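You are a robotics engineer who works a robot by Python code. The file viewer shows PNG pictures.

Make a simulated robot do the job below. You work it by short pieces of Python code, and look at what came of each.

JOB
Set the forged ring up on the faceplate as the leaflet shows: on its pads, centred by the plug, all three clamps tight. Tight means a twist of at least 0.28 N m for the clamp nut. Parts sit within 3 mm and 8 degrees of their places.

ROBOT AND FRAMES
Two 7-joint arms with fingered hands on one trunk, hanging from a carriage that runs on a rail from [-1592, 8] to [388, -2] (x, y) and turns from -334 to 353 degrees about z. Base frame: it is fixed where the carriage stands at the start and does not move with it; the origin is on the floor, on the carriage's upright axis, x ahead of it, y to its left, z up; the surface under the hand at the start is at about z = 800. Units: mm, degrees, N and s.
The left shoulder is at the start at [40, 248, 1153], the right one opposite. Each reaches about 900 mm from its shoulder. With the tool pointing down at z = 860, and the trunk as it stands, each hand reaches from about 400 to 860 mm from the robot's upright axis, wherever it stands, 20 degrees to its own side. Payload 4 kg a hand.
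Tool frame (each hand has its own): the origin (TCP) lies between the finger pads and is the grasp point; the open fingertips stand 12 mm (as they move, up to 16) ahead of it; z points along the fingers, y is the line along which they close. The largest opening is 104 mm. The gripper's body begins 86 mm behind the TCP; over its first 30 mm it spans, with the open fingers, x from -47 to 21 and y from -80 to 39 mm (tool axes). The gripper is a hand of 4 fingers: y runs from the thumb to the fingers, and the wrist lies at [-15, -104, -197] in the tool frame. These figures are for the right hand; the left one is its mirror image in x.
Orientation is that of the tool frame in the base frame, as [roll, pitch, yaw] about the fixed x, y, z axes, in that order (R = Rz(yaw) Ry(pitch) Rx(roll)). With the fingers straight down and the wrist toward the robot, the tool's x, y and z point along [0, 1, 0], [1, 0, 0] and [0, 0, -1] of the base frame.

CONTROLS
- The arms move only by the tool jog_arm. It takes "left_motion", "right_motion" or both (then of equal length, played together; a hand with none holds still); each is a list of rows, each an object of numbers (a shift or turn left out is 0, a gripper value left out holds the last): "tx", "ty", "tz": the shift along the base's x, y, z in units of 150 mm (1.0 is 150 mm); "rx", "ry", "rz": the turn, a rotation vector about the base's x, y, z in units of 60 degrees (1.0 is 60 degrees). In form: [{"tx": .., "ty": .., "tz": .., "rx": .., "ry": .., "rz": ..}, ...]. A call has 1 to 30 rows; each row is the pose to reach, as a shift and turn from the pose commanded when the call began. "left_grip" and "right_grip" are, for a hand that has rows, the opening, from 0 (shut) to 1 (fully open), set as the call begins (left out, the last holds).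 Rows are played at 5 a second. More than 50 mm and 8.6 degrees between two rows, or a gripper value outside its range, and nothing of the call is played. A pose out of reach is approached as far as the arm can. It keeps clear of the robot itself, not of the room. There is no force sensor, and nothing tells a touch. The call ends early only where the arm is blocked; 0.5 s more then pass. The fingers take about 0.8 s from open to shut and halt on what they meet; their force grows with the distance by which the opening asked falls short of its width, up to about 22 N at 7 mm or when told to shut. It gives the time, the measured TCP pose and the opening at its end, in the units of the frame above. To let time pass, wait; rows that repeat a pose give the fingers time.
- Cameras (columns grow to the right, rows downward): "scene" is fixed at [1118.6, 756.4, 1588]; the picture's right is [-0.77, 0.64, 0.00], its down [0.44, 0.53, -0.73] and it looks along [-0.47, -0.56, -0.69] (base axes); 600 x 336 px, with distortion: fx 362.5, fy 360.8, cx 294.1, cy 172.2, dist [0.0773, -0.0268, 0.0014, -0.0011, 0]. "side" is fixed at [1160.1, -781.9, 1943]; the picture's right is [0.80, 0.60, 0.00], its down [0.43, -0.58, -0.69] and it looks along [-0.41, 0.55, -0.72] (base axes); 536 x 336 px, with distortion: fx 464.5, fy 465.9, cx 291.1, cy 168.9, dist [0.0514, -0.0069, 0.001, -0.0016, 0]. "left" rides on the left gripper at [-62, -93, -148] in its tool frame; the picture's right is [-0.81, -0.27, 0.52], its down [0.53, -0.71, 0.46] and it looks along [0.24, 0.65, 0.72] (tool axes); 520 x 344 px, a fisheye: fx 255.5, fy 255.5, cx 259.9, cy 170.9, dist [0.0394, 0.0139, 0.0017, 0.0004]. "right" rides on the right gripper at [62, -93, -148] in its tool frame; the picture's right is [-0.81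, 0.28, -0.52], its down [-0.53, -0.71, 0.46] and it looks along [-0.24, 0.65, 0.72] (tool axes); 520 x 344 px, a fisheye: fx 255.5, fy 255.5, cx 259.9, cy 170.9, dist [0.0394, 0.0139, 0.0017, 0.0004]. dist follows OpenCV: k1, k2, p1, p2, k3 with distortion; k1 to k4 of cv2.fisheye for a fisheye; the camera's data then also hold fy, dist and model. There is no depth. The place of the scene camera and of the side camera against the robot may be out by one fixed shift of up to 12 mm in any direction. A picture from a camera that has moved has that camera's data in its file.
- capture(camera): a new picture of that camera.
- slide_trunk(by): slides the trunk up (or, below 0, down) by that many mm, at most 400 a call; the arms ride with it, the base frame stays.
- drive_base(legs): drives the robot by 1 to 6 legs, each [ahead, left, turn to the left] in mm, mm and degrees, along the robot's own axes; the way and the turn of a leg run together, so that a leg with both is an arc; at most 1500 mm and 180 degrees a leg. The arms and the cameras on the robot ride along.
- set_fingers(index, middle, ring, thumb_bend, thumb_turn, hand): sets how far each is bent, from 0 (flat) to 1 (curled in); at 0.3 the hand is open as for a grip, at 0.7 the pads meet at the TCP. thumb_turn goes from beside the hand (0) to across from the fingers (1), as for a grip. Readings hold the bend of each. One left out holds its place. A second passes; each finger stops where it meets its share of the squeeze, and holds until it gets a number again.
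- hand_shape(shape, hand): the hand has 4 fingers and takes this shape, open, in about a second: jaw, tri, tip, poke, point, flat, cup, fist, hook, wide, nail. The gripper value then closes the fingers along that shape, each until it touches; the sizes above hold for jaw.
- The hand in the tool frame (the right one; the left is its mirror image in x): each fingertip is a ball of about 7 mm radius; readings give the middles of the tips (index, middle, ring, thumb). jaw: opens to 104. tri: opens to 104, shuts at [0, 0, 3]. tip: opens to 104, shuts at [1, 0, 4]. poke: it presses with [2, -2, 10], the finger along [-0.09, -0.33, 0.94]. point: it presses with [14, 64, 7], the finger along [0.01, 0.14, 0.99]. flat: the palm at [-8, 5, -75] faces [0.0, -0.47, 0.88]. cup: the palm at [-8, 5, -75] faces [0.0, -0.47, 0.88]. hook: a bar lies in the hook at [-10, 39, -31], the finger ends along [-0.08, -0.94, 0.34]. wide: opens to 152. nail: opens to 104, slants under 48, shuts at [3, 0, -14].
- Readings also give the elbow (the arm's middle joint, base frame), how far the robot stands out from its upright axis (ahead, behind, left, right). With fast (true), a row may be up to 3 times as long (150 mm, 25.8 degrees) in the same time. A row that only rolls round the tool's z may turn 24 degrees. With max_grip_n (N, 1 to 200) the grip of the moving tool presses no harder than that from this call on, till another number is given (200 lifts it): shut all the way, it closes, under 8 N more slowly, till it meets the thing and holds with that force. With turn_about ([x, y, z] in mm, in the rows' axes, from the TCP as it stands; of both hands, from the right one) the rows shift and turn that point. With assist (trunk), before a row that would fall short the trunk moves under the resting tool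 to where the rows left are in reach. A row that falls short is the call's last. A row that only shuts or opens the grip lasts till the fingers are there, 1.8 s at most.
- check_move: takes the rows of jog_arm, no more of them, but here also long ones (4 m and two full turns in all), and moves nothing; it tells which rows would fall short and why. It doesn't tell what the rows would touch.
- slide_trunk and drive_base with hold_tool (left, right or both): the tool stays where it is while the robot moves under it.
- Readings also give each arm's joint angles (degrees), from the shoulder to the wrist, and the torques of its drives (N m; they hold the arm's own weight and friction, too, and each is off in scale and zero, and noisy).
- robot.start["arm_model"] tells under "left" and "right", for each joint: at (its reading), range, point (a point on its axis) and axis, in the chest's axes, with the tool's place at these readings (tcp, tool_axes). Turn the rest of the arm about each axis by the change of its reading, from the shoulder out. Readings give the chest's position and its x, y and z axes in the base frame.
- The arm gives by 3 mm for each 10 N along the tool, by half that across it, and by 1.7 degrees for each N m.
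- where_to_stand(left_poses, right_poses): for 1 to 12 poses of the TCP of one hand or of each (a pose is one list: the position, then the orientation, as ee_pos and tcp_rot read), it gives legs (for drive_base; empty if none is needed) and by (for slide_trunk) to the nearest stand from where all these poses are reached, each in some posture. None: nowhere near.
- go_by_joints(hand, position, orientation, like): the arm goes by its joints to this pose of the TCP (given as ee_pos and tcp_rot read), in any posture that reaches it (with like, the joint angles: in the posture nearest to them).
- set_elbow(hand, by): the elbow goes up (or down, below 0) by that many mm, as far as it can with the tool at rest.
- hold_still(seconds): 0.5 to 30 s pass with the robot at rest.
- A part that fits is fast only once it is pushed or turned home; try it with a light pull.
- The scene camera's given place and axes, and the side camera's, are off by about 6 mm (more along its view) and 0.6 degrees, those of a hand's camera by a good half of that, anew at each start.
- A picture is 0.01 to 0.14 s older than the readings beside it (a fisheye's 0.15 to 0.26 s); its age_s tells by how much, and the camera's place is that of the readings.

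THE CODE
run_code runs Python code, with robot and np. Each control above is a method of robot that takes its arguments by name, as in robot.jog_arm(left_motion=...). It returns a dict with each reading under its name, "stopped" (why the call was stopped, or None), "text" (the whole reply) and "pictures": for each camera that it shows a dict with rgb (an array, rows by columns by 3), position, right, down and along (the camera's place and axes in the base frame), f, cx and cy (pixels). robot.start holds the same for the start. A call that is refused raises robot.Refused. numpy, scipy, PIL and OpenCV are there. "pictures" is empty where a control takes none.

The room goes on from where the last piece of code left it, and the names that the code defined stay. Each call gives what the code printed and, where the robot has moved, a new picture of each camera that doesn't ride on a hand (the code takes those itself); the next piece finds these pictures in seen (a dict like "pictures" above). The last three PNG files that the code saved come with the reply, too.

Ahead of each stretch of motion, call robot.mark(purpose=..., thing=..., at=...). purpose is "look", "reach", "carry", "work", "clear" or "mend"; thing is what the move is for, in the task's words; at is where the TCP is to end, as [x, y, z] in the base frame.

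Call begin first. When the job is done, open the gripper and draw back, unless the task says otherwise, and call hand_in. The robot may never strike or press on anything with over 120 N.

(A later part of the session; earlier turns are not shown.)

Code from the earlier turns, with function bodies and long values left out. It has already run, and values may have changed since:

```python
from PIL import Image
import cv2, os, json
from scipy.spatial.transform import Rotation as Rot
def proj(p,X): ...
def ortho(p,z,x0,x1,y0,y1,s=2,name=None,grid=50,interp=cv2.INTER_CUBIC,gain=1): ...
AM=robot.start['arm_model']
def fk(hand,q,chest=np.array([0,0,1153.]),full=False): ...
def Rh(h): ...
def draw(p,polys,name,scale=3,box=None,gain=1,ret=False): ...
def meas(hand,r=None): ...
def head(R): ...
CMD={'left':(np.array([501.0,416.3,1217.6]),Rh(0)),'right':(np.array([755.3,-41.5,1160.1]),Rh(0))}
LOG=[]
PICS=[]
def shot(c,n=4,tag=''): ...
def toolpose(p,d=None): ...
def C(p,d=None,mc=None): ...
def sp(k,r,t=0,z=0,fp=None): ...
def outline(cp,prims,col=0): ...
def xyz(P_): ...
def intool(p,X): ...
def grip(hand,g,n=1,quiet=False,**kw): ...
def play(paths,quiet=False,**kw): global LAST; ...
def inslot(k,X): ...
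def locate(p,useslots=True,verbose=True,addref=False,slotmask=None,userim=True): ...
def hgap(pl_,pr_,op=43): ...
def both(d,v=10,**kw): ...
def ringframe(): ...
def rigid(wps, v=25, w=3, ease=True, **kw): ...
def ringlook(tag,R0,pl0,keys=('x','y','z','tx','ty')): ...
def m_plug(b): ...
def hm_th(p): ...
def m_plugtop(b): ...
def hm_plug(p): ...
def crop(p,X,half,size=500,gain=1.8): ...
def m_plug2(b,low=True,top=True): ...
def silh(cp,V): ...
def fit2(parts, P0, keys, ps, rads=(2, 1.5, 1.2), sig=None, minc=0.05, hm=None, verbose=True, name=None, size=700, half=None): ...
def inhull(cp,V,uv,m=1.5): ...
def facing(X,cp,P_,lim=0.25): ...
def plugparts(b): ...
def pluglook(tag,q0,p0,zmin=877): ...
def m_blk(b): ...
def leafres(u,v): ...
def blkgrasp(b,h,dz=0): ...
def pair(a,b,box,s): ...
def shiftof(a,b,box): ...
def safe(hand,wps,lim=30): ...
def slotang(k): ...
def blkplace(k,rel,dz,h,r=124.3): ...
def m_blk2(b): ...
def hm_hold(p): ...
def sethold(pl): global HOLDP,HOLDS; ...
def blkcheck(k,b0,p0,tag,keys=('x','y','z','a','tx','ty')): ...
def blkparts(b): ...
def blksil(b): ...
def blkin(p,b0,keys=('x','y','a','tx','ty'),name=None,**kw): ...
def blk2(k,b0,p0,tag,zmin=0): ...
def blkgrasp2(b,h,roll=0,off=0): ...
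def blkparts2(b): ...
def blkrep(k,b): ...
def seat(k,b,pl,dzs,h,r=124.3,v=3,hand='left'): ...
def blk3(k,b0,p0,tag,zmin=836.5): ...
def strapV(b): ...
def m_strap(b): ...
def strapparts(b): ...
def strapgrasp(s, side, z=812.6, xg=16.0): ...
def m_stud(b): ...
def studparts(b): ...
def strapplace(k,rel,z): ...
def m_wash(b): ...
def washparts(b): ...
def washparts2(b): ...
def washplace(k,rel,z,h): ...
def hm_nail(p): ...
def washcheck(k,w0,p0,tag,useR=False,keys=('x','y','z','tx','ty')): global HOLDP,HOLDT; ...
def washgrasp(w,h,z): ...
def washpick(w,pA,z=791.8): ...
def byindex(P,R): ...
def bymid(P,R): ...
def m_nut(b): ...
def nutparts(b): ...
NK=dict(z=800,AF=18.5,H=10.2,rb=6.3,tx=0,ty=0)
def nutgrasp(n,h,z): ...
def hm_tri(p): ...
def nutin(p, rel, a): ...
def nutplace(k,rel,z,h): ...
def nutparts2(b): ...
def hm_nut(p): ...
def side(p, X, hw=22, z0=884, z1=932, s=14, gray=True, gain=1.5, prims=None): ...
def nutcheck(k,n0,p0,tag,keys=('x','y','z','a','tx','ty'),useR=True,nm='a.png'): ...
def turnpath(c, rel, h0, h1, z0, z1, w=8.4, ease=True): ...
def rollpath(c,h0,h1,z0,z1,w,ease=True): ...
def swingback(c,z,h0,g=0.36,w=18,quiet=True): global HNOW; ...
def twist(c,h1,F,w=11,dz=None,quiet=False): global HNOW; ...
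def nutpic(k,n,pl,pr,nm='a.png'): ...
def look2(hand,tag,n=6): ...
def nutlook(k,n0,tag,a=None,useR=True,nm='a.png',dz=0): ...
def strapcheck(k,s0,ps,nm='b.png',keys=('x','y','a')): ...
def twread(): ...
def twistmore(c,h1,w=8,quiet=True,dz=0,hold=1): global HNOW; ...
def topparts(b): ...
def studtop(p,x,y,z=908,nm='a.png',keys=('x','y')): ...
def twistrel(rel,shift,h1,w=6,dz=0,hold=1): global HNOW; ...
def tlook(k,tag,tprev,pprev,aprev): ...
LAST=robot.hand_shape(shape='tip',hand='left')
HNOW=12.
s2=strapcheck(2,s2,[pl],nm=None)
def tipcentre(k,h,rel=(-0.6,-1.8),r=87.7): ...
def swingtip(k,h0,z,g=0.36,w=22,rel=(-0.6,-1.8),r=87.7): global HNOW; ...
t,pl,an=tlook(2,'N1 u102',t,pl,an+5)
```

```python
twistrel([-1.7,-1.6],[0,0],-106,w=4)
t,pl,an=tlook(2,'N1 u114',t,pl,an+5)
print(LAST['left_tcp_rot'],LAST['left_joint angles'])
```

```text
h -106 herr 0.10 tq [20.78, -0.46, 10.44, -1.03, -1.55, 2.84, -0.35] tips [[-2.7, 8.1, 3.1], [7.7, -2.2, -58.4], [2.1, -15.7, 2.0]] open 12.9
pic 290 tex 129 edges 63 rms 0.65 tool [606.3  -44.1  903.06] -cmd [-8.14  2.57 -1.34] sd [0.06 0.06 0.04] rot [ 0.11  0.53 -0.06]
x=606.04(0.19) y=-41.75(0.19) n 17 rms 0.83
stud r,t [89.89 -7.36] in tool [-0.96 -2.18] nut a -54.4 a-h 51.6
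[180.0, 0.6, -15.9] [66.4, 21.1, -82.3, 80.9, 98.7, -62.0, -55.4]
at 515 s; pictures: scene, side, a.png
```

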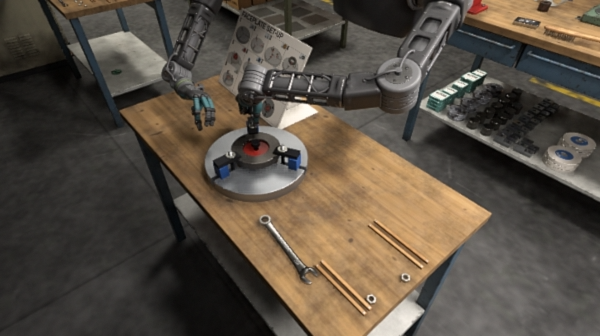

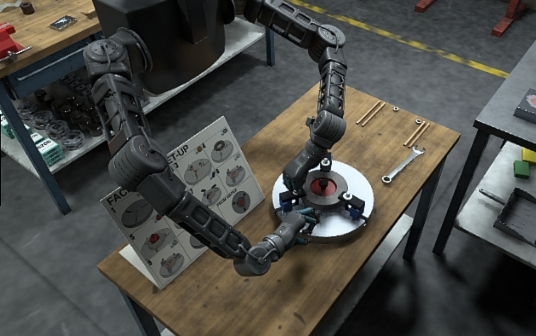

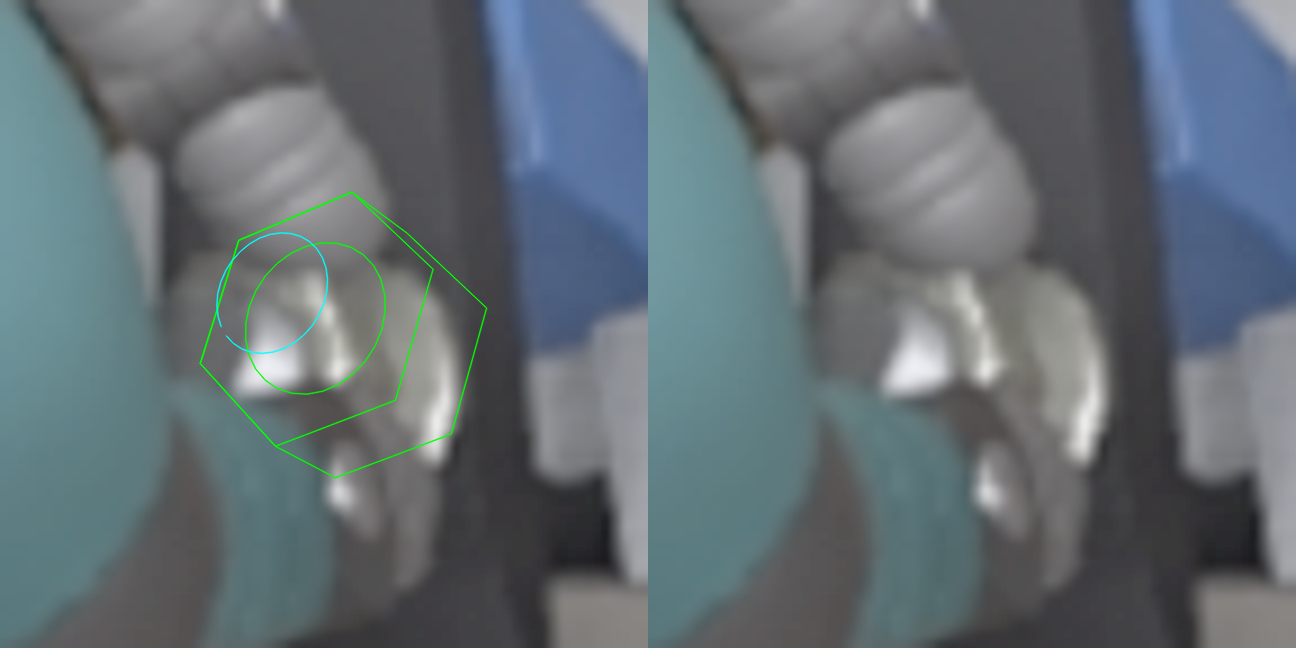

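```python
robot.mark(purpose='mend',thing='first clamp nut: let go after the pinch rolled off',at=[float(v) for v in CMD['left'][0]])
grip('left',0.38,n=2); twread()
pl=look2('left','N1 released')
t=studtop(pl,613.2,-44,z=908.9,nm=None)
t,pl,an=tlook(2,'N1 released',t,pl,-82)
s2=strapcheck(2,s2,[pl],nm='b.png')
```

```text
t 516.6 left [613.8 -45.8 904.7] h -106.0 open 41.8 err [-0.64  0.88  0.3 ] [ 0.19 -0.06 -0.  ] 
     q [66.6, 20.8, -82.2, 80.1, 98.6, -62.0, -56.1] elb [450.7, 334.0, 1140.6] chest [120.1, -0.6, 1261.9] 
     tips [[-0.2, 26.7, 3.7], [9.0, -3.1, -47.9], [25.0, -6.7, -55.9], [0.1, -28.4, 3.7]] turn [120.0, -210.0]
h -106 herr -0.00 tq [18.27, -0.4, 7.78, 2.51, 0.16, 0.5, 0.34] tips [[-0.2, 26.7, 3.7], [9.0, -3.1, -47.9], [0.1, -28.4, 3.7]] open 41.8
pic 291 tex 129 edges 59 rms 0.57 tool [613.77 -45.66 904.04] -cmd [-0.67  1.01 -0.36] sd [0.06 0.06 0.04] rot [0.08 0.08 0.04]
x=612.62(0.15) y=-42.98(0.17) n 25 rms 0.98
pic 292 tex 129 edges 58 rms 0.56 tool [613.78 -45.69 904.05] -cmd [-0.66  0.99 -0.35] sd [0.06 0.06 0.04] rot [0.08 0.08 0.04]
x=612.75(0.14) y=-43.12(0.18) n 27 rms 1.00
stud r,t [87.68 -0.88] in tool [-1.71 -2.19] nut a -75.0 a-h 31.0
x=613.25(0.06) y=-44.16(0.07) a=-122.35(0.11) n 232 rms 0.72
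strap 2 r,t [88.33  0.08] yaw -2.1
at 517 s; pictures: scene, side, a.png, b.png
```

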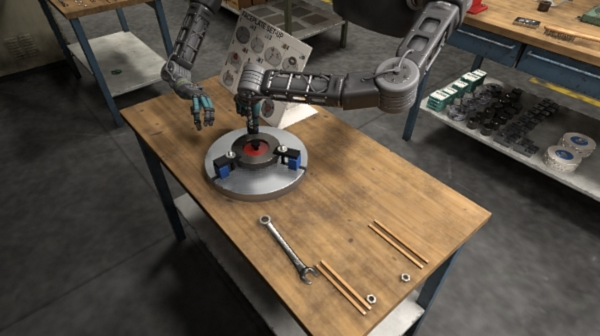

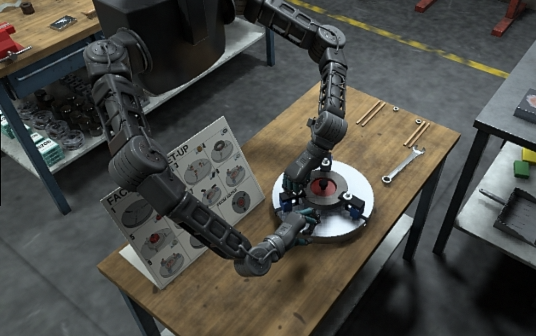

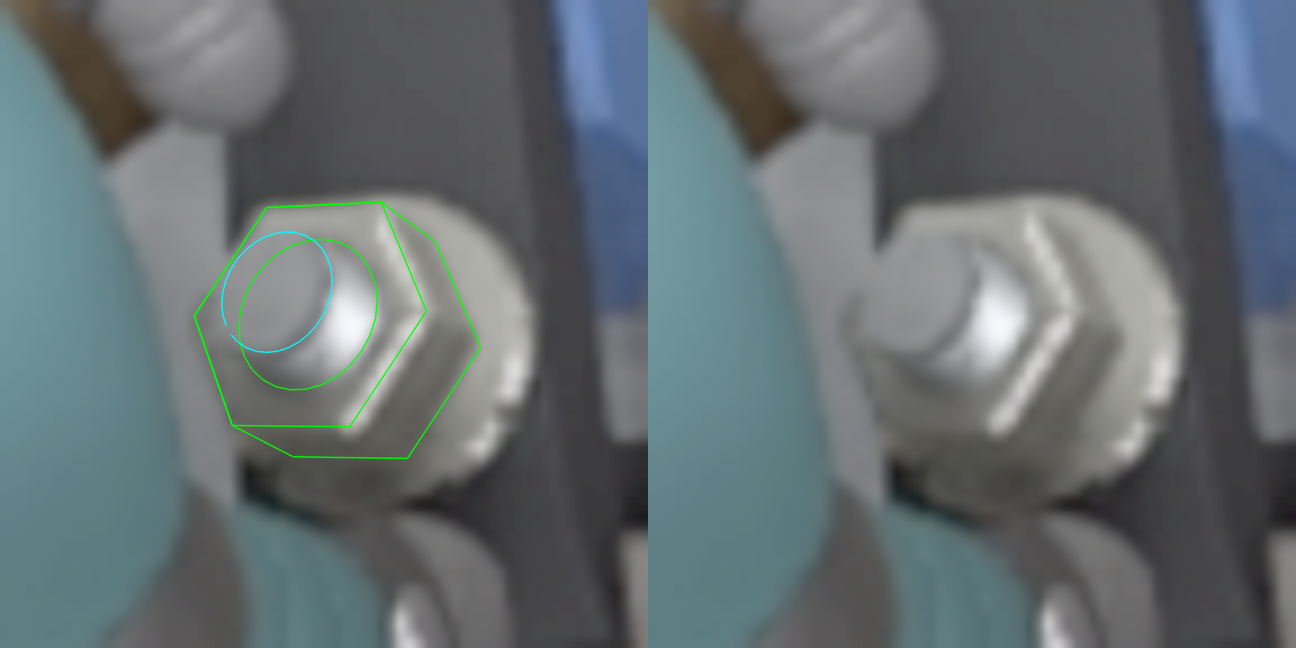

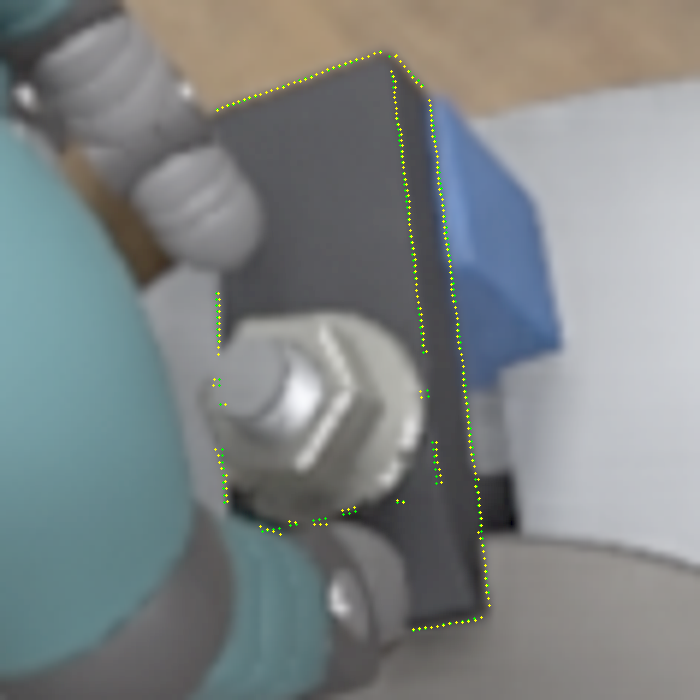

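```python
am=AM['left']
def frames(q,chest):
    pts=np.array(am['point'],float); axs=np.array(am['axis'],float); R=np.eye(3); t=np.zeros(3); out=[]
    for i in range(7):
        a=R@axs[i]; p=R@pts[i]+t; Ri=Rot.from_rotvec(a*np.radians(q[i]-am['at'][i])).as_matrix()
        R=Ri@R; t=Ri@(t-p)+p; out.append((a,(p+chest)/1000,R.copy()))
    tcp=(R@np.array(am['tcp'])+t+chest)/1000
    return out,tcp
def gfeat(q,i):
    F,tcp=frames(q,np.zeros(3)); a,p,_=F[i]; f=[]; z=np.array([0,0,1.])
    for j in range(i,7):
        for k in range(3): f.append(a@np.cross(F[j][2][:,k],z))
    return np.array(f)
D=[]
for j,L in enumerate(LOG):
    r=L['r']
    if 'left' in L['moved']: D.append((j,np.array(r['left_joint angles']),np.array(r['left_joint torques']),r['time_s'],r['left_opening']))
print(len(D))
Q=np.array([d[1] for d in D]); TQ=np.array([d[2] for d in D]); TT_=np.array([d[3] for d in D])
dq=np.zeros_like(Q); last=np.zeros(7)
for i in range(1,len(Q)):
    d=Q[i]-Q[i-1]; last=np.where(np.abs(d)>0.25,np.sign(d),last); dq[i]=last
RES=np.zeros_like(TQ); CO=[]
for i in range(7):
    A=np.c_[np.array([gfeat(q,i) for q in Q]),np.ones(len(Q)),dq[:,i]]; w=np.ones(len(Q))
    for it in range(20):
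        co=np.linalg.lstsq(np.r_[A*w[:,None],1e-2*np.eye(A.shape[1])],np.r_[TQ[:,i]*w,np.zeros(A.shape[1])],rcond=None)[0]; r=TQ[:,i]-A@co; s=1.48*np.median(np.abs(r)); w=1/np.sqrt(1+(r/(1.5*s))**2)
    RES[:,i]=r; CO.append(co); print(i+1,'sd %.3f'%s,'bias %.2f fric %.3f'%(co[-2],co[-1]))
for i in range(len(Q)-24,len(Q)): print(TT_[i],'h %.0f'%(LOG[D[i][0]]['r']['left_tcp_rot'][2]-90),RES[i],dq[i])
```

```text
218
1 sd 0.590 bias 0.69 fric 0.042
2 sd 0.506 bias -0.34 fric -0.073
3 sd 0.384 bias -1.04 fric 0.009
4 sd 0.360 bias 0.03 fric -0.058
5 sd 0.100 bias -0.51 fric -0.018
6 sd 0.104 bias 0.56 fric 0.004
7 sd 0.042 bias 0.14 fric -0.003
442.8 h 30 [-0.08  0.17 -0.08 -0.33 -0.02 -0.06 -0.05] [-1.  1.  1.  1. -1.  1.  1.]
448.1 h -190 [ 0.27  1.39 -0.57 -0.41 -0.5  -0.5   0.14] [ 1. -1. -1. -1.  1. -1. -1.]
452.3 h 30 [ 0.05 -0.42 -0.77 -0.26  0.04  0.09  0.01] [-1.  1.  1.  1. -1.  1.  1.]
457.5 h -190 [ 0.27 -0.2  -0.19 -0.07  0.07 -0.07  0.02] [ 1. -1. -1. -1.  1. -1. -1.]
461.7 h 30 [ 0.11  0.3  -0.34 -0.32 -0.01  0.07 -0.02] [-1.  1.  1.  1. -1.  1.  1.]
465.8 h -70 [-0.99 -0.72 -0.35  0.97  0.58 -0.14  0.05] [ 1.  1. -1.  1.  1.  1. -1.]
468.2 h -110 [-0.78  0.44 -0.28 -0.15 -0.23 -0.62  0.01] [-1. -1.  1. -1.  1. -1. -1.]
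469.4 h -110 [-0.08  2.03 -0.4  -1.03 -0.71 -0.4  -0.05] [-1. -1.  1. -1.  1. -1. -1.]
472.3 h -145 [ 0.73  0.73  0.26 -0.44  0.03 -0.66  0.17] [ 1. -1.  1. -1.  1. -1. -1.]
476.8 h 16 [-0.5   0.07 -0.23 -0.21 -0.04  0.05  0.06] [-1.  1. -1.  1. -1. -1.  1.]
488.2 h 12 [-0.27  0.25  0.06  0.24 -0.   -0.05  0.04] [-1.  1. -1. -1. -1.  1. -1.]
490.0 h 12 [ 0.07 -0.35  0.17  0.12  0.14 -0.04 -0.03] [-1.  1. -1. -1. -1.  1. -1.]
492.5 h -33 [-0.09  0.52  0.16  0.4   0.05  0.15 -0.04] [ 1.  1. -1.  1.  1.  1. -1.]
495.0 h -78 [-0.58  0.35  0.09 -0.04 -0.04 -0.08  0.09] [ 1.  1. -1. -1.  1.  1. -1.]
497.5 h -123 [ 0.52  0.44  0.02 -0.28 -0.07 -0.13  0.04] [-1. -1.  1. -1.  1. -1. -1.]
500.2 h -173 [ 0.07  0.7  -0.82 -0.87 -0.6  -0.65  0.11] [ 1. -1. -1. -1. -1. -1. -1.]
504.0 h 8 [-0.04 -0.58 -0.42 -0.09  0.1   0.01 -0.05] [-1.  1.  1.  1. -1.  1.  1.]
505.9 h 8 [-0.    0.36  0.23  0.38  0.07 -0.11  0.  ] [-1.  1.  1.  1. -1.  1.  1.]
508.6 h -37 [-0.54 -1.   -0.05  0.72  0.36  0.43  0.07] [ 1.  1. -1.  1.  1.  1. -1.]
510.1 h -49 [-0.04 -0.22 -0.1   0.02  0.08  0.05  0.  ] [ 1.  1. -1. -1.  1.  1. -1.]
512.0 h -74 [ 0.4  -2.32  0.84  1.32  0.23  0.36  0.  ] [ 1. -1. -1. -1.  1.  1. -1.]
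513.7 h -93 [-0.24 -2.25 -0.16  1.06  0.19  0.03 -0.15] [-1. -1.  1. -1.  1. -1. -1.]
515.2 h -106 [ 2.2   0.19  2.44 -3.6  -1.78  2.35 -0.59] [ 1. -1.  1. -1.  1. -1. -1.]
516.6 h -106 [-0.42  0.26 -0.2  -0.04 -0.07  0.01  0.09] [ 1. -1.  1. -1.  1. -1. -1.]
at 517 s; pictures: none, as the robot has not moved
```

```python
SDQ=np.array([0.5,0.45,0.35,0.33,0.09,0.09,0.042])
def tres(r):
    q=np.array(r['left_joint angles']); return np.array([r['left_joint torques'][i]-np.r_[gfeat(q,i),1,0]@CO[i] for i in range(7)])
def wrench(r,rel=(-1.5,-1.6,4),verbose=True):
    q=np.array(r['left_joint angles']); X,R,axs,pts=fk('left',q,np.zeros(3),True); Pc=X+R@np.array(rel)
    J=np.c_[np.cross(axs,(Pc-pts)/1000),axs]   # torque = J @ (F,M) applied by the hand
    pri=np.array([15,15,15,0.12,0.12,2.0])
    A=np.r_[J/SDQ[:,None],np.diag(1/pri)]; b=np.r_[tres(r)/SDQ,np.zeros(6)]
    w=np.linalg.lstsq(A,b,rcond=None)[0]; sd=np.sqrt(np.diag(np.linalg.inv(A.T@A)))
    if verbose: print('t %.1f h %.1f F(tool) %s  Mz(cw) %.2f +-%.2f  chi %.1f'%(r['time_s'],r['left_tcp_rot'][2]-90,np.round(R.T@w[:3],1),-w[5],sd[5],np.linalg.norm(A@w-b)))
    return w
for L in LOG[-24:]:
    e=np.degrees(Rot.from_matrix(meas('left',L['r'])[1]@L['cmd']['left'][1].T).as_rotvec())
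    print('herr %5.2f'%e[2],'perr',np.round(meas('left',L['r'])[1].T@(meas('left',L['r'])[0]-L['cmd']['left'][0]),1),end='  '); wrench(L['r'])
print(robot.check_move(left_motion=[{'tz':0.001}]).keys())
```

```text
herr  0.30 perr [ 0.3  0.1 -1. ]  t 442.8 h 30.3 F(tool) [0.1 0.4 0.5]  Mz(cw) 0.04 +-0.08  chi 0.8
herr -0.30 perr [0.7 0.9 0. ]  t 448.1 h -190.3 F(tool) [-2.8  0.4 -0.5]  Mz(cw) 0.02 +-0.07  chi 1.1
herr  0.00 perr [-0.2  0.2  0.5]  t 452.3 h 30.0 F(tool) [-0.6 -0.2  1.2]  Mz(cw) -0.02 +-0.08  chi 2.0
herr -0.30 perr [ 0.   1.7 -0.6]  t 457.5 h -190.3 F(tool) [-0.   0.2 -0.4]  Mz(cw) -0.01 +-0.07  chi 0.9
herr  0.10 perr [ 1.9 -0.9 -0.6]  t 461.7 h 30.1 F(tool) [-0.3  0.5  1. ]  Mz(cw) 0.03 +-0.08  chi 0.8
herr -0.00 perr [ 0.4 -0.5  0.1]  t 465.8 h -70.0 F(tool) [-2.5 -1.  -0.5]  Mz(cw) 0.08 +-0.09  chi 1.4
herr -0.10 perr [0.1 1.8 0.8]  t 468.2 h -110.1 F(tool) [-1.7 -1.7  0.1]  Mz(cw) 0.05 +-0.08  chi 2.2
herr -0.20 perr [-1.9  2.3  0.5]  t 469.4 h -110.2 F(tool) [-0.1 -3.4  0.7]  Mz(cw) -0.01 +-0.08  chi 1.5
herr  0.00 perr [ 0.2  0.6 -1. ]  t 472.3 h -145.0 F(tool) [-2.8 -0.9 -2.6]  Mz(cw) -0.05 +-0.07  chi 1.0
herr -0.20 perr [ 0.  -0.1 -0.4]  t 476.8 h 15.8 F(tool) [-0.5  0.4  1.1]  Mz(cw) -0.06 +-0.08  chi 0.6
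herr -0.10 perr [ 0.8 -0.9  0.4]  t 488.2 h 11.9 F(tool) [ 0.2 -0.4 -0.3]  Mz(cw) -0.05 +-0.08  chi 1.0
herr -0.10 perr [ 0.7 -0.9  0.4]  t 490.0 h 11.9 F(tool) [ 0.2 -0.8 -0.7]  Mz(cw) -0.00 +-0.08  chi 0.8
herr -0.10 perr [-1.5 -0.1  1.6]  t 492.5 h -33.1 F(tool) [ 0.  -0.3 -0.5]  Mz(cw) 0.10 +-0.08  chi 1.6
herr -0.10 perr [-0.7  0.9  1.6]  t 495.0 h -78.1 F(tool) [-0.1 -0.3  0.2]  Mz(cw) -0.14 +-0.09  chi 1.4
herr -0.10 perr [-1.5  0.2  0.8]  t 497.5 h -123.1 F(tool) [-0.5 -1.  -0.7]  Mz(cw) -0.04 +-0.08  chi 0.4
herr -0.10 perr [0.2 0.8 0.4]  t 500.2 h -173.1 F(tool) [-3.  -0.3 -0.1]  Mz(cw) 0.09 +-0.07  chi 2.2
herr -0.10 perr [ 0.1 -0.7 -0.9]  t 504.0 h 7.9 F(tool) [-0.3 -0.4  0.5]  Mz(cw) 0.03 +-0.08  chi 1.4
herr -0.10 perr [ 0.9 -0.2  1. ]  t 505.9 h 7.9 F(tool) [ 0.7 -0.7 -0.8]  Mz(cw) -0.00 +-0.08  chi 0.9
herr  0.10 perr [ 0.9 -0.3  1.3]  t 508.6 h -36.9 F(tool) [-2.   0.5  0.2]  Mz(cw) 0.05 +-0.08  chi 1.0
herr  0.10 perr [-0.9 -0.2  0.2]  t 510.1 h -48.9 F(tool) [-0.3  0.2  0.2]  Mz(cw) 0.01 +-0.08  chi 0.3
herr  0.40 perr [ 0.  -0.8  0.4]  t 512.0 h -73.6 F(tool) [-1.5  1.9 -1.7]  Mz(cw) 0.08 +-0.09  chi 1.9
herr  0.60 perr [-1.  -1.4  0.3]  t 513.7 h -93.4 F(tool) [-0.8  2.3  0.3]  Mz(cw) 0.24 +-0.08  chi 1.9
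herr  0.10 perr [-7.5 -0.1  2.4]  t 515.2 h -105.9 F(tool) [13.3  1.7  3.7]  Mz(cw) 0.10 +-0.08  chi 2.3
herr -0.00 perr [-0.9 -0.7 -0.3]  t 516.6 h -106.0 F(tool) [-0.2 -0.1  0.6]  Mz(cw) -0.14 +-0.08  chi 0.8
dict_keys(['stopped', 'text', 'every row is in reach', 'left fingertips at the last pose, as now bent (base frame)', 'pictures'])
at 517 s; pictures: scene, side
```

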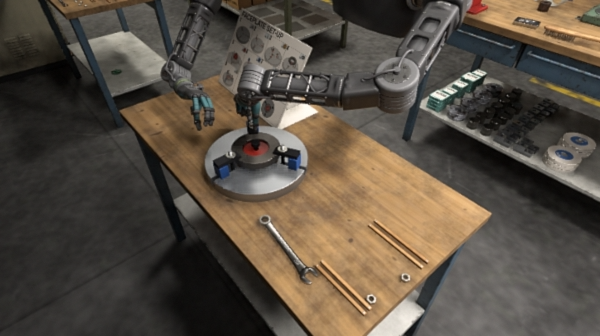

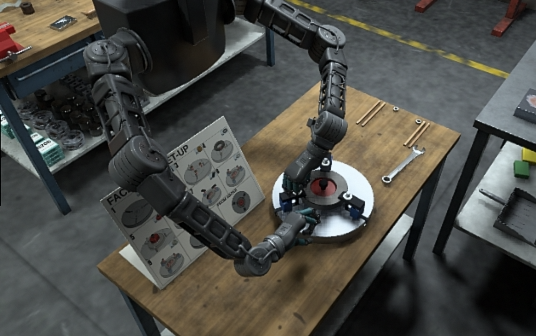

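```python
def nutang(k,a0,tag,show_=True,c=None):
    pl=look2('left',tag); sethold(pl); c=sp(k,88,0,0) if c is None else c
    nn=fit2(nutparts2,dict(NK,x=c[0],y=c[1],z=892.9,a=a0),['x','y','a'],[pl],hm=hm_nut,rads=(2.5,1.5,1.2),sig=dict(x=1,y=1,a=15),verbose=False)
    print('nut r,t',inslot(k,xyz(nn))[:2],'in tool',intool(pl,xyz(nn))[:2],'a %.1f'%nn['a'],'a-h %.1f'%((nn['a']-head(toolpose(pl)[1])+30)%60-30))
    cp=C(pl); c=np.round(proj(cp,np.array([[nn['x'],nn['y'],900]]))[0]).astype(int); box=(c[0]-36,c[1]-36,c[0]+36,c[1]+36)
    return nn,pl,np.hstack([draw(cp,outline(cp,m_nut(nn)),None,6,box,1.7,True),draw(cp,[],None,6,box,1.7,True)])
def wread():
    e=np.degrees(Rot.from_matrix(meas('left')[1]@CMD['left'][1].T).as_rotvec())
    print('herr %5.2f'%e[2],'perr',np.round(meas('left')[1].T@(meas('left')[0]-CMD['left'][0]),1),'tips',np.array(LAST['left_fingertips'])[[0,3]].tolist(),end='  '); return wrench(LAST)
robot.mark(purpose='work',thing='first clamp nut: tighten it',at=[613.9,-43.3,904.0])
swingtip(2,-63,904.4,g=0.33,w=14,rel=(-0.5,-1.6),r=88.2)
grip('left',0,quiet=True,max_grip_n=200); wread()
twistrel([-0.6,-1.6],[0,0],-93,w=8.4,hold=0); wread()
pa=shot('left',2,'N1 twisted')
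grip('left',0.33,quiet=True); wread()
nn,pl,im=nutang(2,-85,'N1 after twist')
pa['sp']=np.array([0.8,0.8,0.8,0.15,0.15,0.8]); locate(pa); locate(pa)
Image.fromarray(np.hstack([im,crop(pa,[613.3,-43.8,900],36,432,1.7)])).save('a.png')
```

```text
herr  0.10 perr [-1.6 -1.6  1.1] tips [[-0.7, 12.2, 4.1], [1.7, -15.4, 2.5]]  t 520.2 h -62.9 F(tool) [ 0.5  1.1 -0.6]  Mz(cw) 0.06 +-0.08  chi 1.9
h -93 herr 0.10 tq [17.65, -2.26, 8.19, 4.19, 0.69, 0.4, 0.26] tips [[0.6, 13.0, 3.0], [9.7, -2.4, -58.5], [-4.9, -14.5, 3.1]] open 13.8
herr  0.10 perr [-0.  -0.7  0.7] tips [[0.6, 13.0, 3.0], [-4.9, -14.5, 3.1]]  t 522.0 h -92.9 F(tool) [-3.1  1.1 -1.3]  Mz(cw) 0.15 +-0.08  chi 1.0
herr  0.10 perr [-1.3 -0.5 -1. ] tips [[-0.1, 24.7, 4.9], [-0.8, -24.9, 2.6]]  t 523.3 h -92.9 F(tool) [0.4 0.2 0.7]  Mz(cw) -0.02 +-0.08  chi 0.5
pic 294 tex 116 edges 63 rms 0.67 tool [612.25 -45.32 903.97] -cmd [-1.42  0.36 -0.43] sd [0.08 0.07 0.07] rot [0.09 0.2  0.07]
nut r,t [88.29 -0.13] in tool [ 0.81 -1.32] a -73.9 a-h 19.0
pic 293 tex 112 edges 61 rms 0.63 tool [613.81 -45.08 903.9 ] -cmd [ 0.14  0.61 -0.5 ] sd [0.08 0.07 0.08] rot [-0.34 -0.09  0.26]
pic 293 tex 111 edges 62 rms 0.58 tool [613.82 -45.08 903.86] -cmd [ 0.15  0.6  -0.54] sd [0.08 0.07 0.08] rot [-0.35 -0.09  0.26]
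at 523 s; pictures: scene, side, a.png
```

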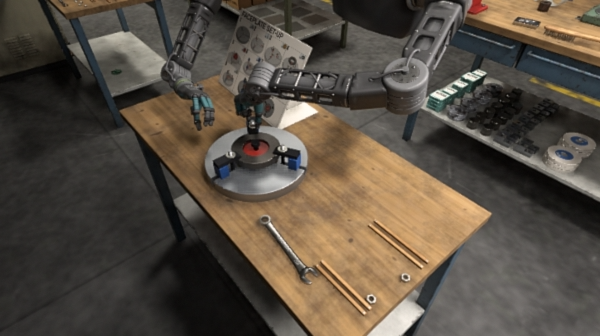

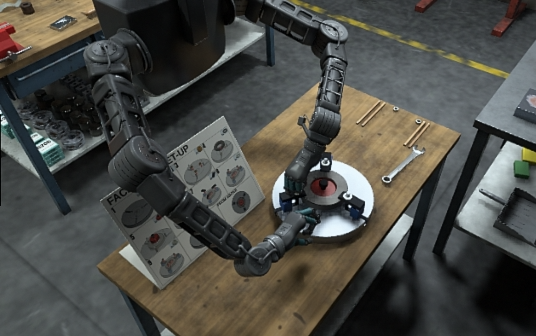

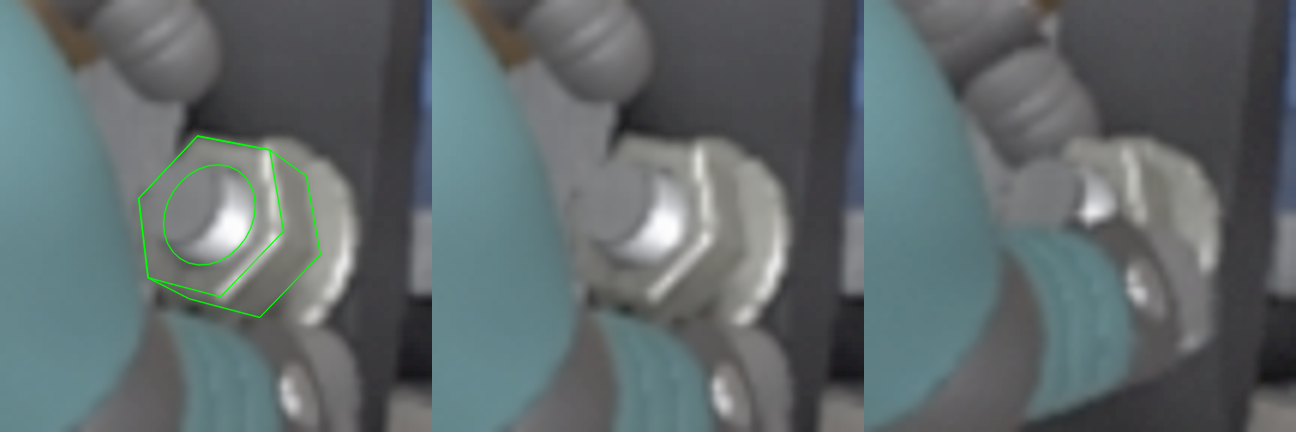

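```python
swingtip(2,-70,904.4,g=0.33,w=14,rel=(-0.8,-1.6),r=88.2)
grip('left',0,quiet=True,max_grip_n=200); wread()
twistrel([-0.8,-1.6],[0,0],-90,w=5,hold=0); wread()
for i in range(3):
    LAST=robot.hold_still(seconds=0.6); LOG.append(dict(cmd=dict(CMD),r={k:v for k,v in LAST.items() if k!='pictures'},moved=['left'])); wread(); print(LAST['left_bend'],LAST['left_opening'])
nn,pl,im=nutang(2,-76,'N1 held twist'); Image.fromarray(im).save('a.png')
```

```text
herr -0.40 perr [-1.2 -2.1  0.1] tips [[-0.3, 12.4, 3.8], [-0.4, -14.2, 2.2]]  t 526.0 h -70.4 F(tool) [0.4 0.5 0.2]  Mz(cw) 0.04 +-0.09  chi 0.9
h -90 herr -0.20 tq [16.94, -1.63, 7.84, 3.64, 0.53, 0.29, 0.28] tips [[-1.2, 13.0, 4.5], [8.2, -1.7, -59.0], [-3.1, -14.2, 1.7]] open 13.8
herr -0.20 perr [ 1.1 -1.3 -0.2] tips [[-1.2, 13.0, 4.5], [-3.1, -14.2, 1.7]]  t 528.0 h -90.2 F(tool) [-2.9  0.2 -0.2]  Mz(cw) 0.10 +-0.08  chi 0.9
herr -0.10 perr [ 0.8 -1.3 -0.2] tips [[-1.2, 13.0, 4.5], [-3.1, -14.2, 1.7]]  t 528.6 h -90.1 F(tool) [-2.7 -0.1 -0.4]  Mz(cw) 0.08 +-0.08  chi 1.1
[0.65, 1.0, 1.0, 0.64, 1.0] 13.8
herr  0.00 perr [1.1 0.1 0.3] tips [[0.2, 12.4, 4.1], [-2.3, -14.5, 1.2]]  t 529.2 h -90.0 F(tool) [-1.8  0.2 -0.5]  Mz(cw) 0.12 +-0.08  chi 1.7
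[0.65, 1.0, 1.0, 0.64, 1.0] 13.8
herr  0.10 perr [1.1 0.1 0.3] tips [[-1.1, 12.8, 3.7], [-3.3, -14.9, 3.6]]  t 529.8 h -89.9 F(tool) [-1.   0.1  0.4]  Mz(cw) 0.19 +-0.08  chi 0.6
[0.65, 1.0, 1.0, 0.64, 1.0] 13.8
pic 295 tex 107 edges 64 rms 0.57 tool [614.25 -44.88 904.03] -cmd [ 0.21  0.73 -0.37] sd [0.08 0.07 0.08] rot [ 0.06 -0.13  0.06]
nut r,t [88.97 -0.19] in tool [-1.58 -0.29] a -73.0 a-h 16.9
at 530 s; pictures: scene, side, a.png
```

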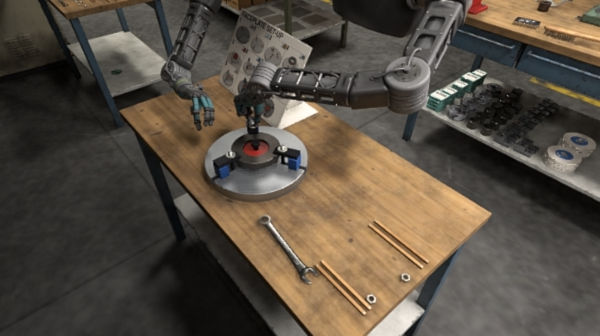

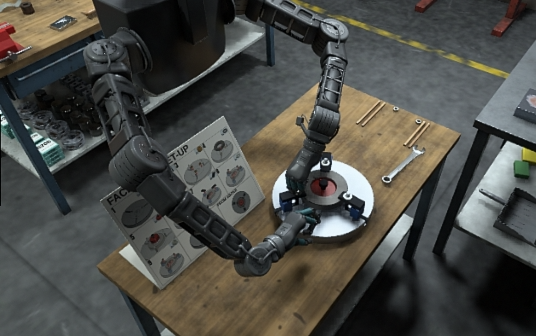

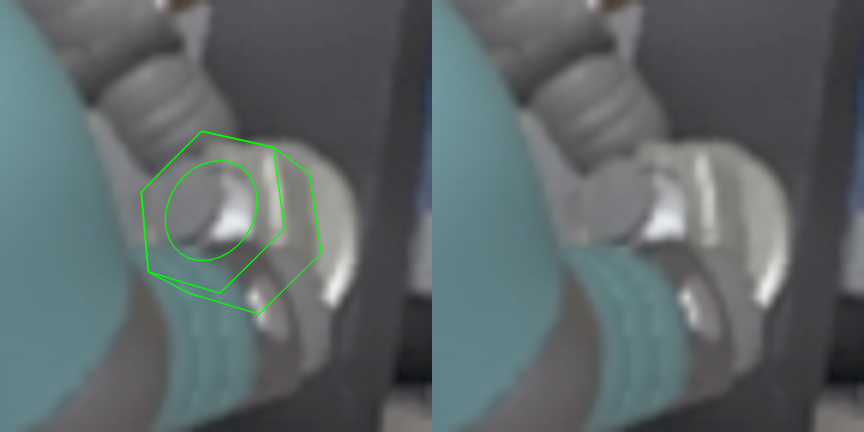

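```python
def holdread(n,dt=0.7):
    global LAST
    out=[]
    for i in range(n):
        LAST=robot.hold_still(seconds=dt); LOG.append(dict(cmd=dict(CMD),r={k:v for k,v in LAST.items() if k!='pictures'},moved=['left'])); out.append(wread())
    return np.array(out)
holdread(4,0.8)
nn,pl,im=nutang(2,-76,'N1 held twist2'); Image.fromarray(im).save('a.png')
```

```text
herr  0.10 perr [0.6 0.3 0.3] tips [[-1.1, 12.8, 3.7], [-1.8, -15.2, 3.3]]  t 530.6 h -89.9 F(tool) [-0.5 -0.7  0.1]  Mz(cw) 0.14 +-0.08  chi 1.7
herr  0.10 perr [0.6 0.2 0.3] tips [[-1.1, 12.8, 3.7], [-1.8, -15.2, 3.3]]  t 531.4 h -89.9 F(tool) [ 0.1 -0.1  1.2]  Mz(cw) 0.22 +-0.08  chi 0.8
herr  0.20 perr [-0.2  0.4  0.2] tips [[-1.1, 12.8, 3.7], [0.0, -15.0, 2.5]]  t 532.2 h -89.8 F(tool) [ 0.3 -0.1  0.9]  Mz(cw) 0.20 +-0.08  chi 1.5
herr  0.20 perr [-0.2  0.4  0.2] tips [[-1.1, 12.8, 3.7], [0.0, -15.0, 2.5]]  t 533.0 h -89.8 F(tool) [ 0.5 -0.1  0.3]  Mz(cw) 0.30 +-0.08  chi 1.1
pic 296 tex 106 edges 61 rms 0.58 tool [613.73 -44.97 903.95] -cmd [-0.31  0.64 -0.45] sd [0.08 0.07 0.09] rot [ 0.05 -0.08  0.23]
nut r,t [88.42 -0.29] in tool [-0.85 -0.91] a -78.7 a-h 11.1
at 533 s; pictures: scene, side, a.png
```

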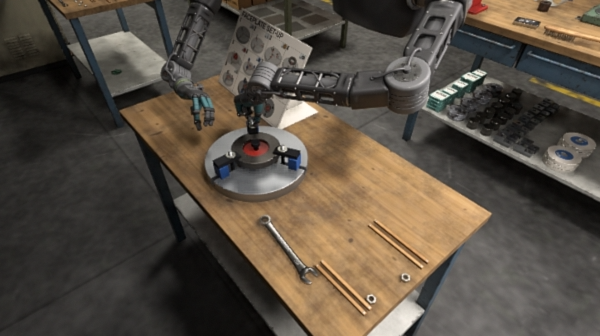

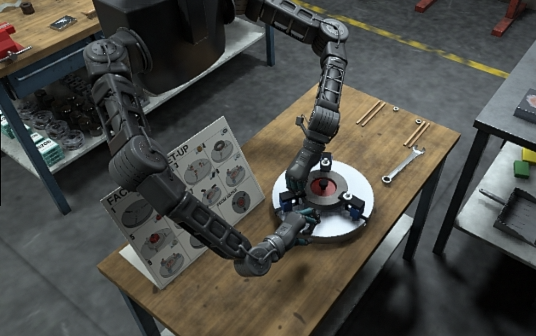

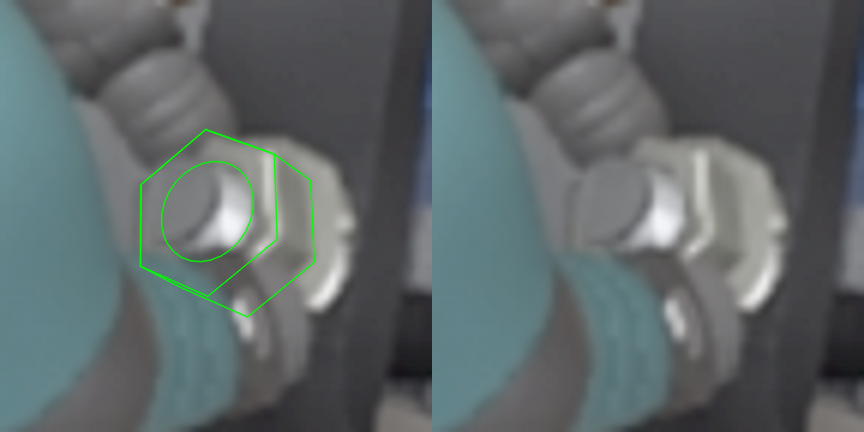

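```python
def creep(dh,rate=0.6,hold=4,rel=(-0.8,-1.2),shift=(0,0)):
    # slow twist: rate deg per row
    global HNOW
    X,R=CMD['left']; r3=np.array([rel[0],rel[1],0]); c=X+R@r3; n_=int(np.ceil(abs(dh)/rate)); P=[]
    for s in np.r_[np.arange(1,n_+1)/n_,np.ones(hold)]:
        Rs=Rh(HNOW+dh*s); P.append((c+np.array([shift[0],shift[1],0])*s-Rs@r3,Rs))
    play({'left':P},True); HNOW+=dh; return wread()
creep(-7); holdread(2,0.6)
nn,pl,im=nutang(2,nn['a']-5,'N1 creep1'); Image.fromarray(im).save('a.png')
```

```text
herr  0.60 perr [-0.7  0.2  0.5] tips [[-1.1, 12.8, 3.7], [0.8, -15.3, 2.7]]  t 536.3 h -96.4 F(tool) [0.2 2.2 1.3]  Mz(cw) 0.32 +-0.08  chi 1.1
herr  0.60 perr [-0.7  0.2  0.5] tips [[-1.1, 12.8, 3.7], [0.8, -15.3, 2.7]]  t 536.9 h -96.4 F(tool) [-0.3  1.7  0.5]  Mz(cw) 0.31 +-0.08  chi 0.7
herr  0.60 perr [-0.7  0.2  0.5] tips [[-1.1, 12.8, 3.7], [0.8, -15.3, 2.7]]  t 537.5 h -96.4 F(tool) [-0.3  2.3  1.1]  Mz(cw) 0.41 +-0.08  chi 1.3
pic 297 tex 118 edges 64 rms 0.63 tool [613.17 -45.45 903.95] -cmd [-0.72  0.24 -0.45] sd [0.07 0.07 0.06] rot [-0.06 -0.06  0.48]
nut r,t [88.52 -0.29] in tool [-0.5  -1.28] a -77.7 a-h 18.8
at 538 s; pictures: scene, side, a.png
```

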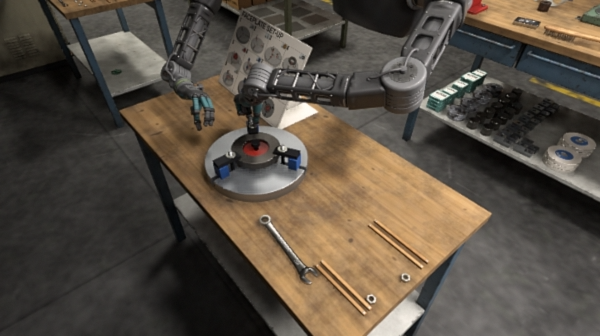

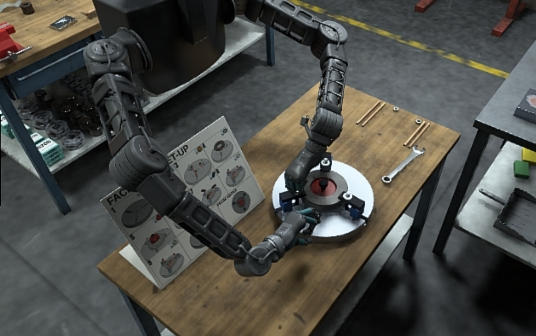

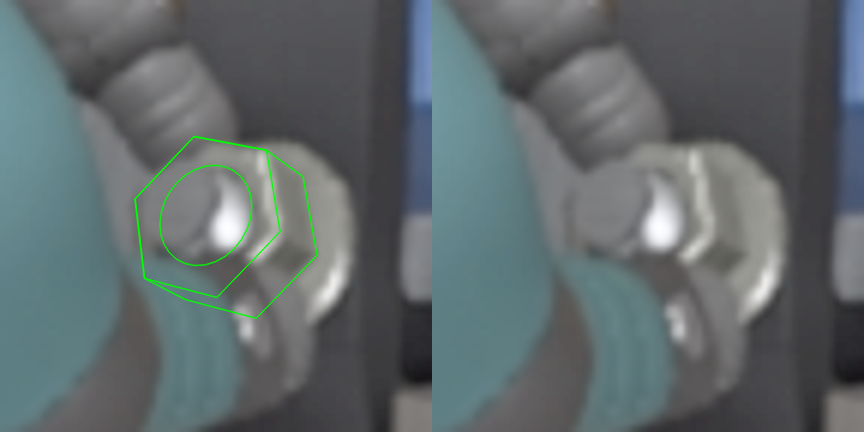

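```python
creep(-2.5,rate=0.5,hold=3); holdread(2,0.5)
nn,pl,im=nutang(2,nn['a']-1,'N1 creep2'); Image.fromarray(im).save('a.png')
```

```text
herr  0.10 perr [-8.8  0.   2. ] tips [[-1.8, 8.2, 1.0], [3.6, -13.9, 1.3]]  t 539.3 h -99.4 F(tool) [13.   3.3  3.3]  Mz(cw) 0.15 +-0.08  chi 2.1
herr -0.30 perr [-8.9  0.1  1.9] tips [[-1.8, 8.2, 1.0], [2.2, -13.9, 1.3]]  t 539.8 h -99.8 F(tool) [12.2  2.7  3. ]  Mz(cw) 0.07 +-0.08  chi 1.6
herr -0.40 perr [-9.   0.2  1.9] tips [[-1.0, 7.5, 2.6], [2.2, -13.9, 1.3]]  t 540.3 h -99.9 F(tool) [12.6  2.9  3.1]  Mz(cw) -0.02 +-0.08  chi 1.8
pic 298 tex 126 edges 62 rms 0.64 tool [604.88 -44.47 902.38] -cmd [-8.95  1.25 -2.02] sd [0.07 0.06 0.06] rot [ 0.12  0.42 -0.23]
nut r,t [88.   -0.21] in tool [ 8.1  -2.13] a -72.6 a-h 27.1
at 540 s; pictures: scene, side, a.png
```

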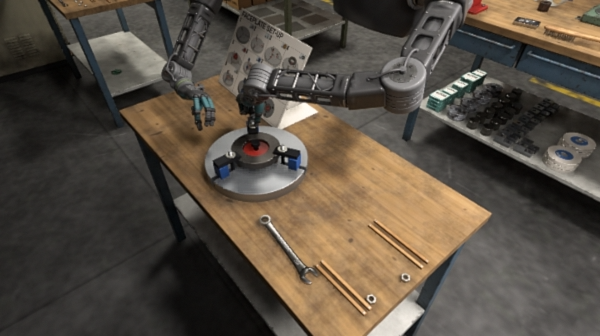

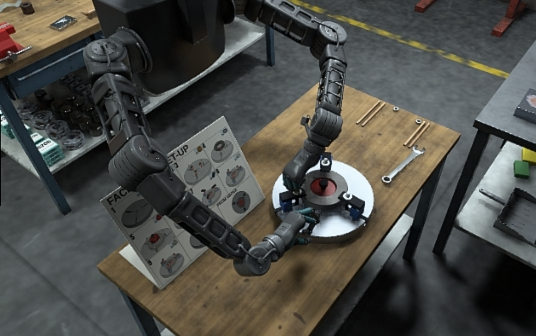

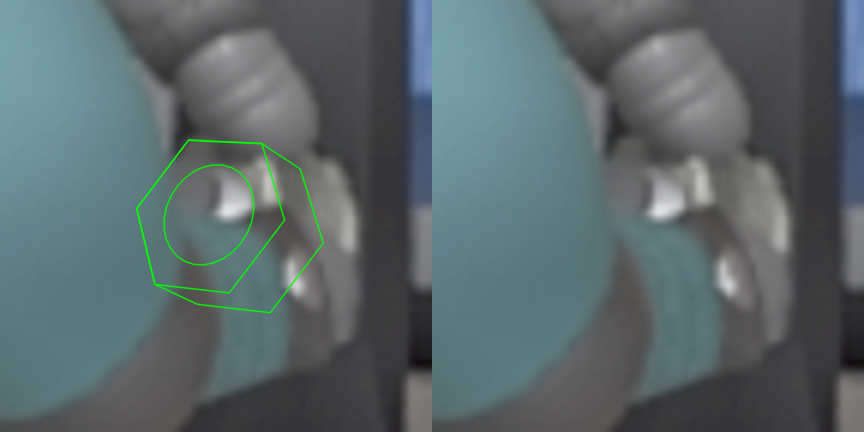

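```python
robot.mark(purpose='mend',thing='first clamp nut: let go after the pinch rolled off',at=[float(v) for v in CMD['left'][0]])
grip('left',0.36,n=2,quiet=True); wread()
nn,pl,im=nutang(2,-79,'N1 released2')
o1=ortho(C(PICS[294]),902.7,598,628,-59,-29,16,grid=0,gain=1.6); o2=ortho(C(pl),902.7,598,628,-59,-29,16,grid=0,gain=1.6); o0=ortho(C(PICS[292]),902.7,598,628,-59,-29,16,grid=0,gain=1.6)
Image.fromarray(np.hstack([o0,o1,o2])).save('a.png'); Image.fromarray(im).save('b.png')
```

```text
herr  0.00 perr [-0.2 -0.1  0.5] tips [[-1.1, 25.9, 3.4], [0.0, -26.7, 3.2]]  t 541.9 h -99.5 F(tool) [ 0.3 -0.2  0.6]  Mz(cw) 0.02 +-0.08  chi 1.3
pic 299 tex 123 edges 67 rms 0.60 tool [612.85 -45.85 903.76] -cmd [-0.99 -0.13 -0.64] sd [0.07 0.06 0.05] rot [-0.02 -0.12 -0.  ]
nut r,t [88.23 -0.32] in tool [-0.25 -1.97] a -75.4 a-h 24.1
at 542 s; pictures: scene, side, a.png, b.png
```

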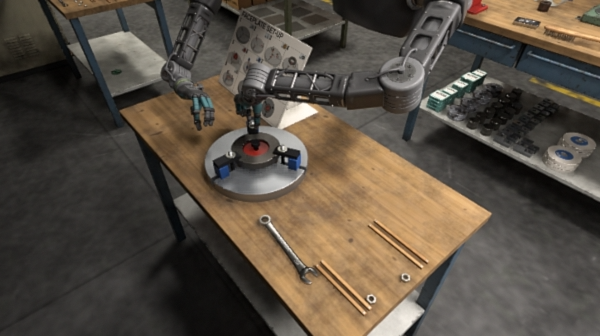

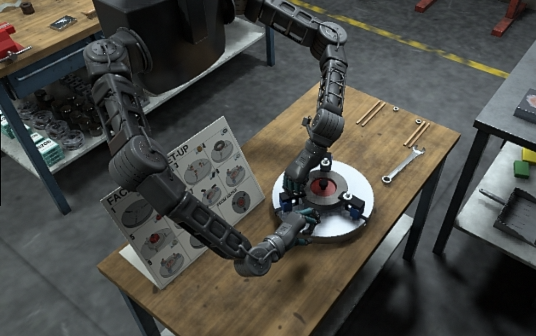

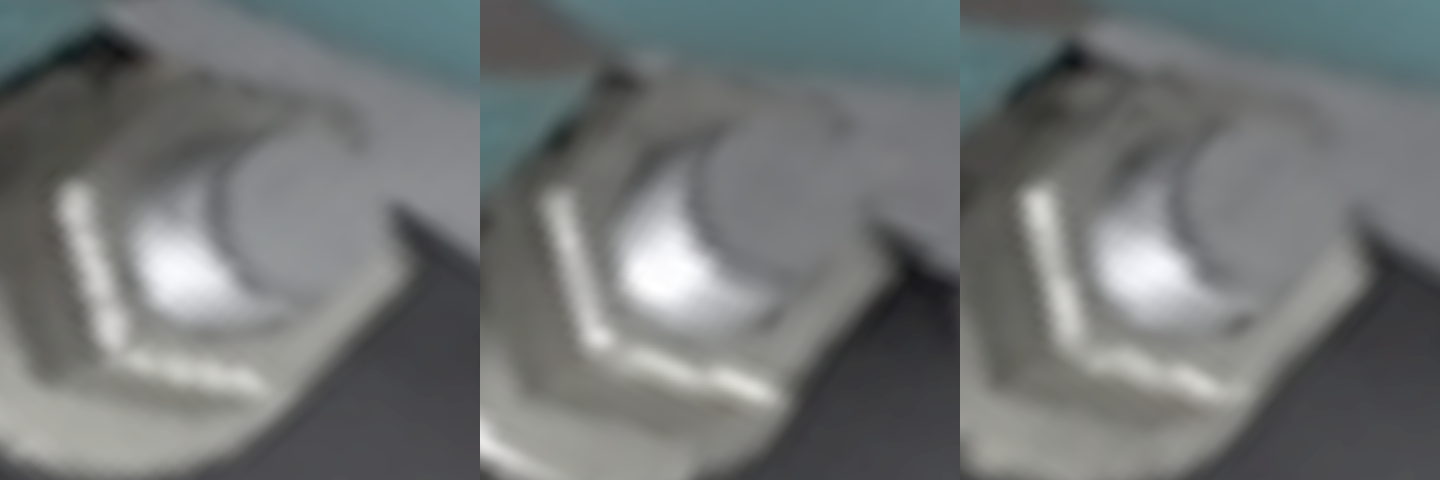

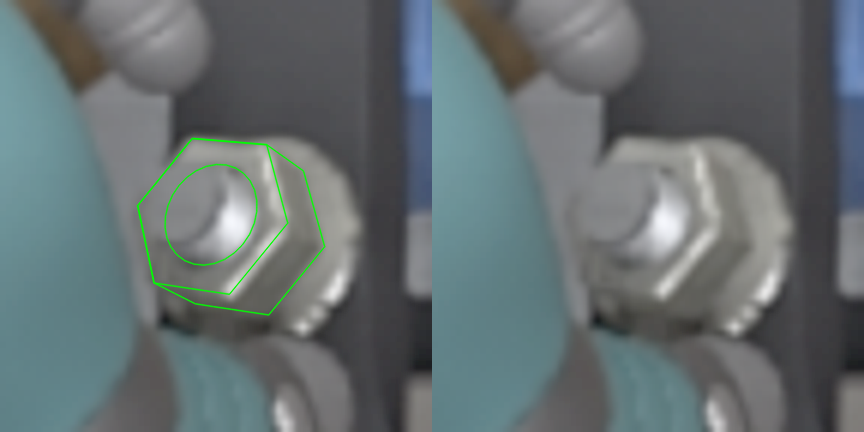

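```python
ids=[288,289,292,293,294,295,296,297,298,299]
ims=[]
for i in ids:
    o=ortho(C(PICS[i]),902.7,598,628,-59,-29,10,grid=0,gain=1.6).copy()
    c=np.array([613.3,-43.95]); 
    for a in np.radians(-75+30+60*np.arange(6)):
        q=c+10.6*np.array([np.cos(a),np.sin(a)]); cv2.circle(o,(int((-29-q[1])*10),int((628-q[0])*10)),2,(0,255,0),-1)
    cv2.putText(o,'%d %s'%(i,PICS[i]['tag']),(3,14),0,0.5,(255,255,0),1); ims.append(o)
Image.fromarray(np.vstack([np.hstack(ims[:5]),np.hstack(ims[5:])])).save('a.png')
```

```text
at 542 s; pictures: a.png
```

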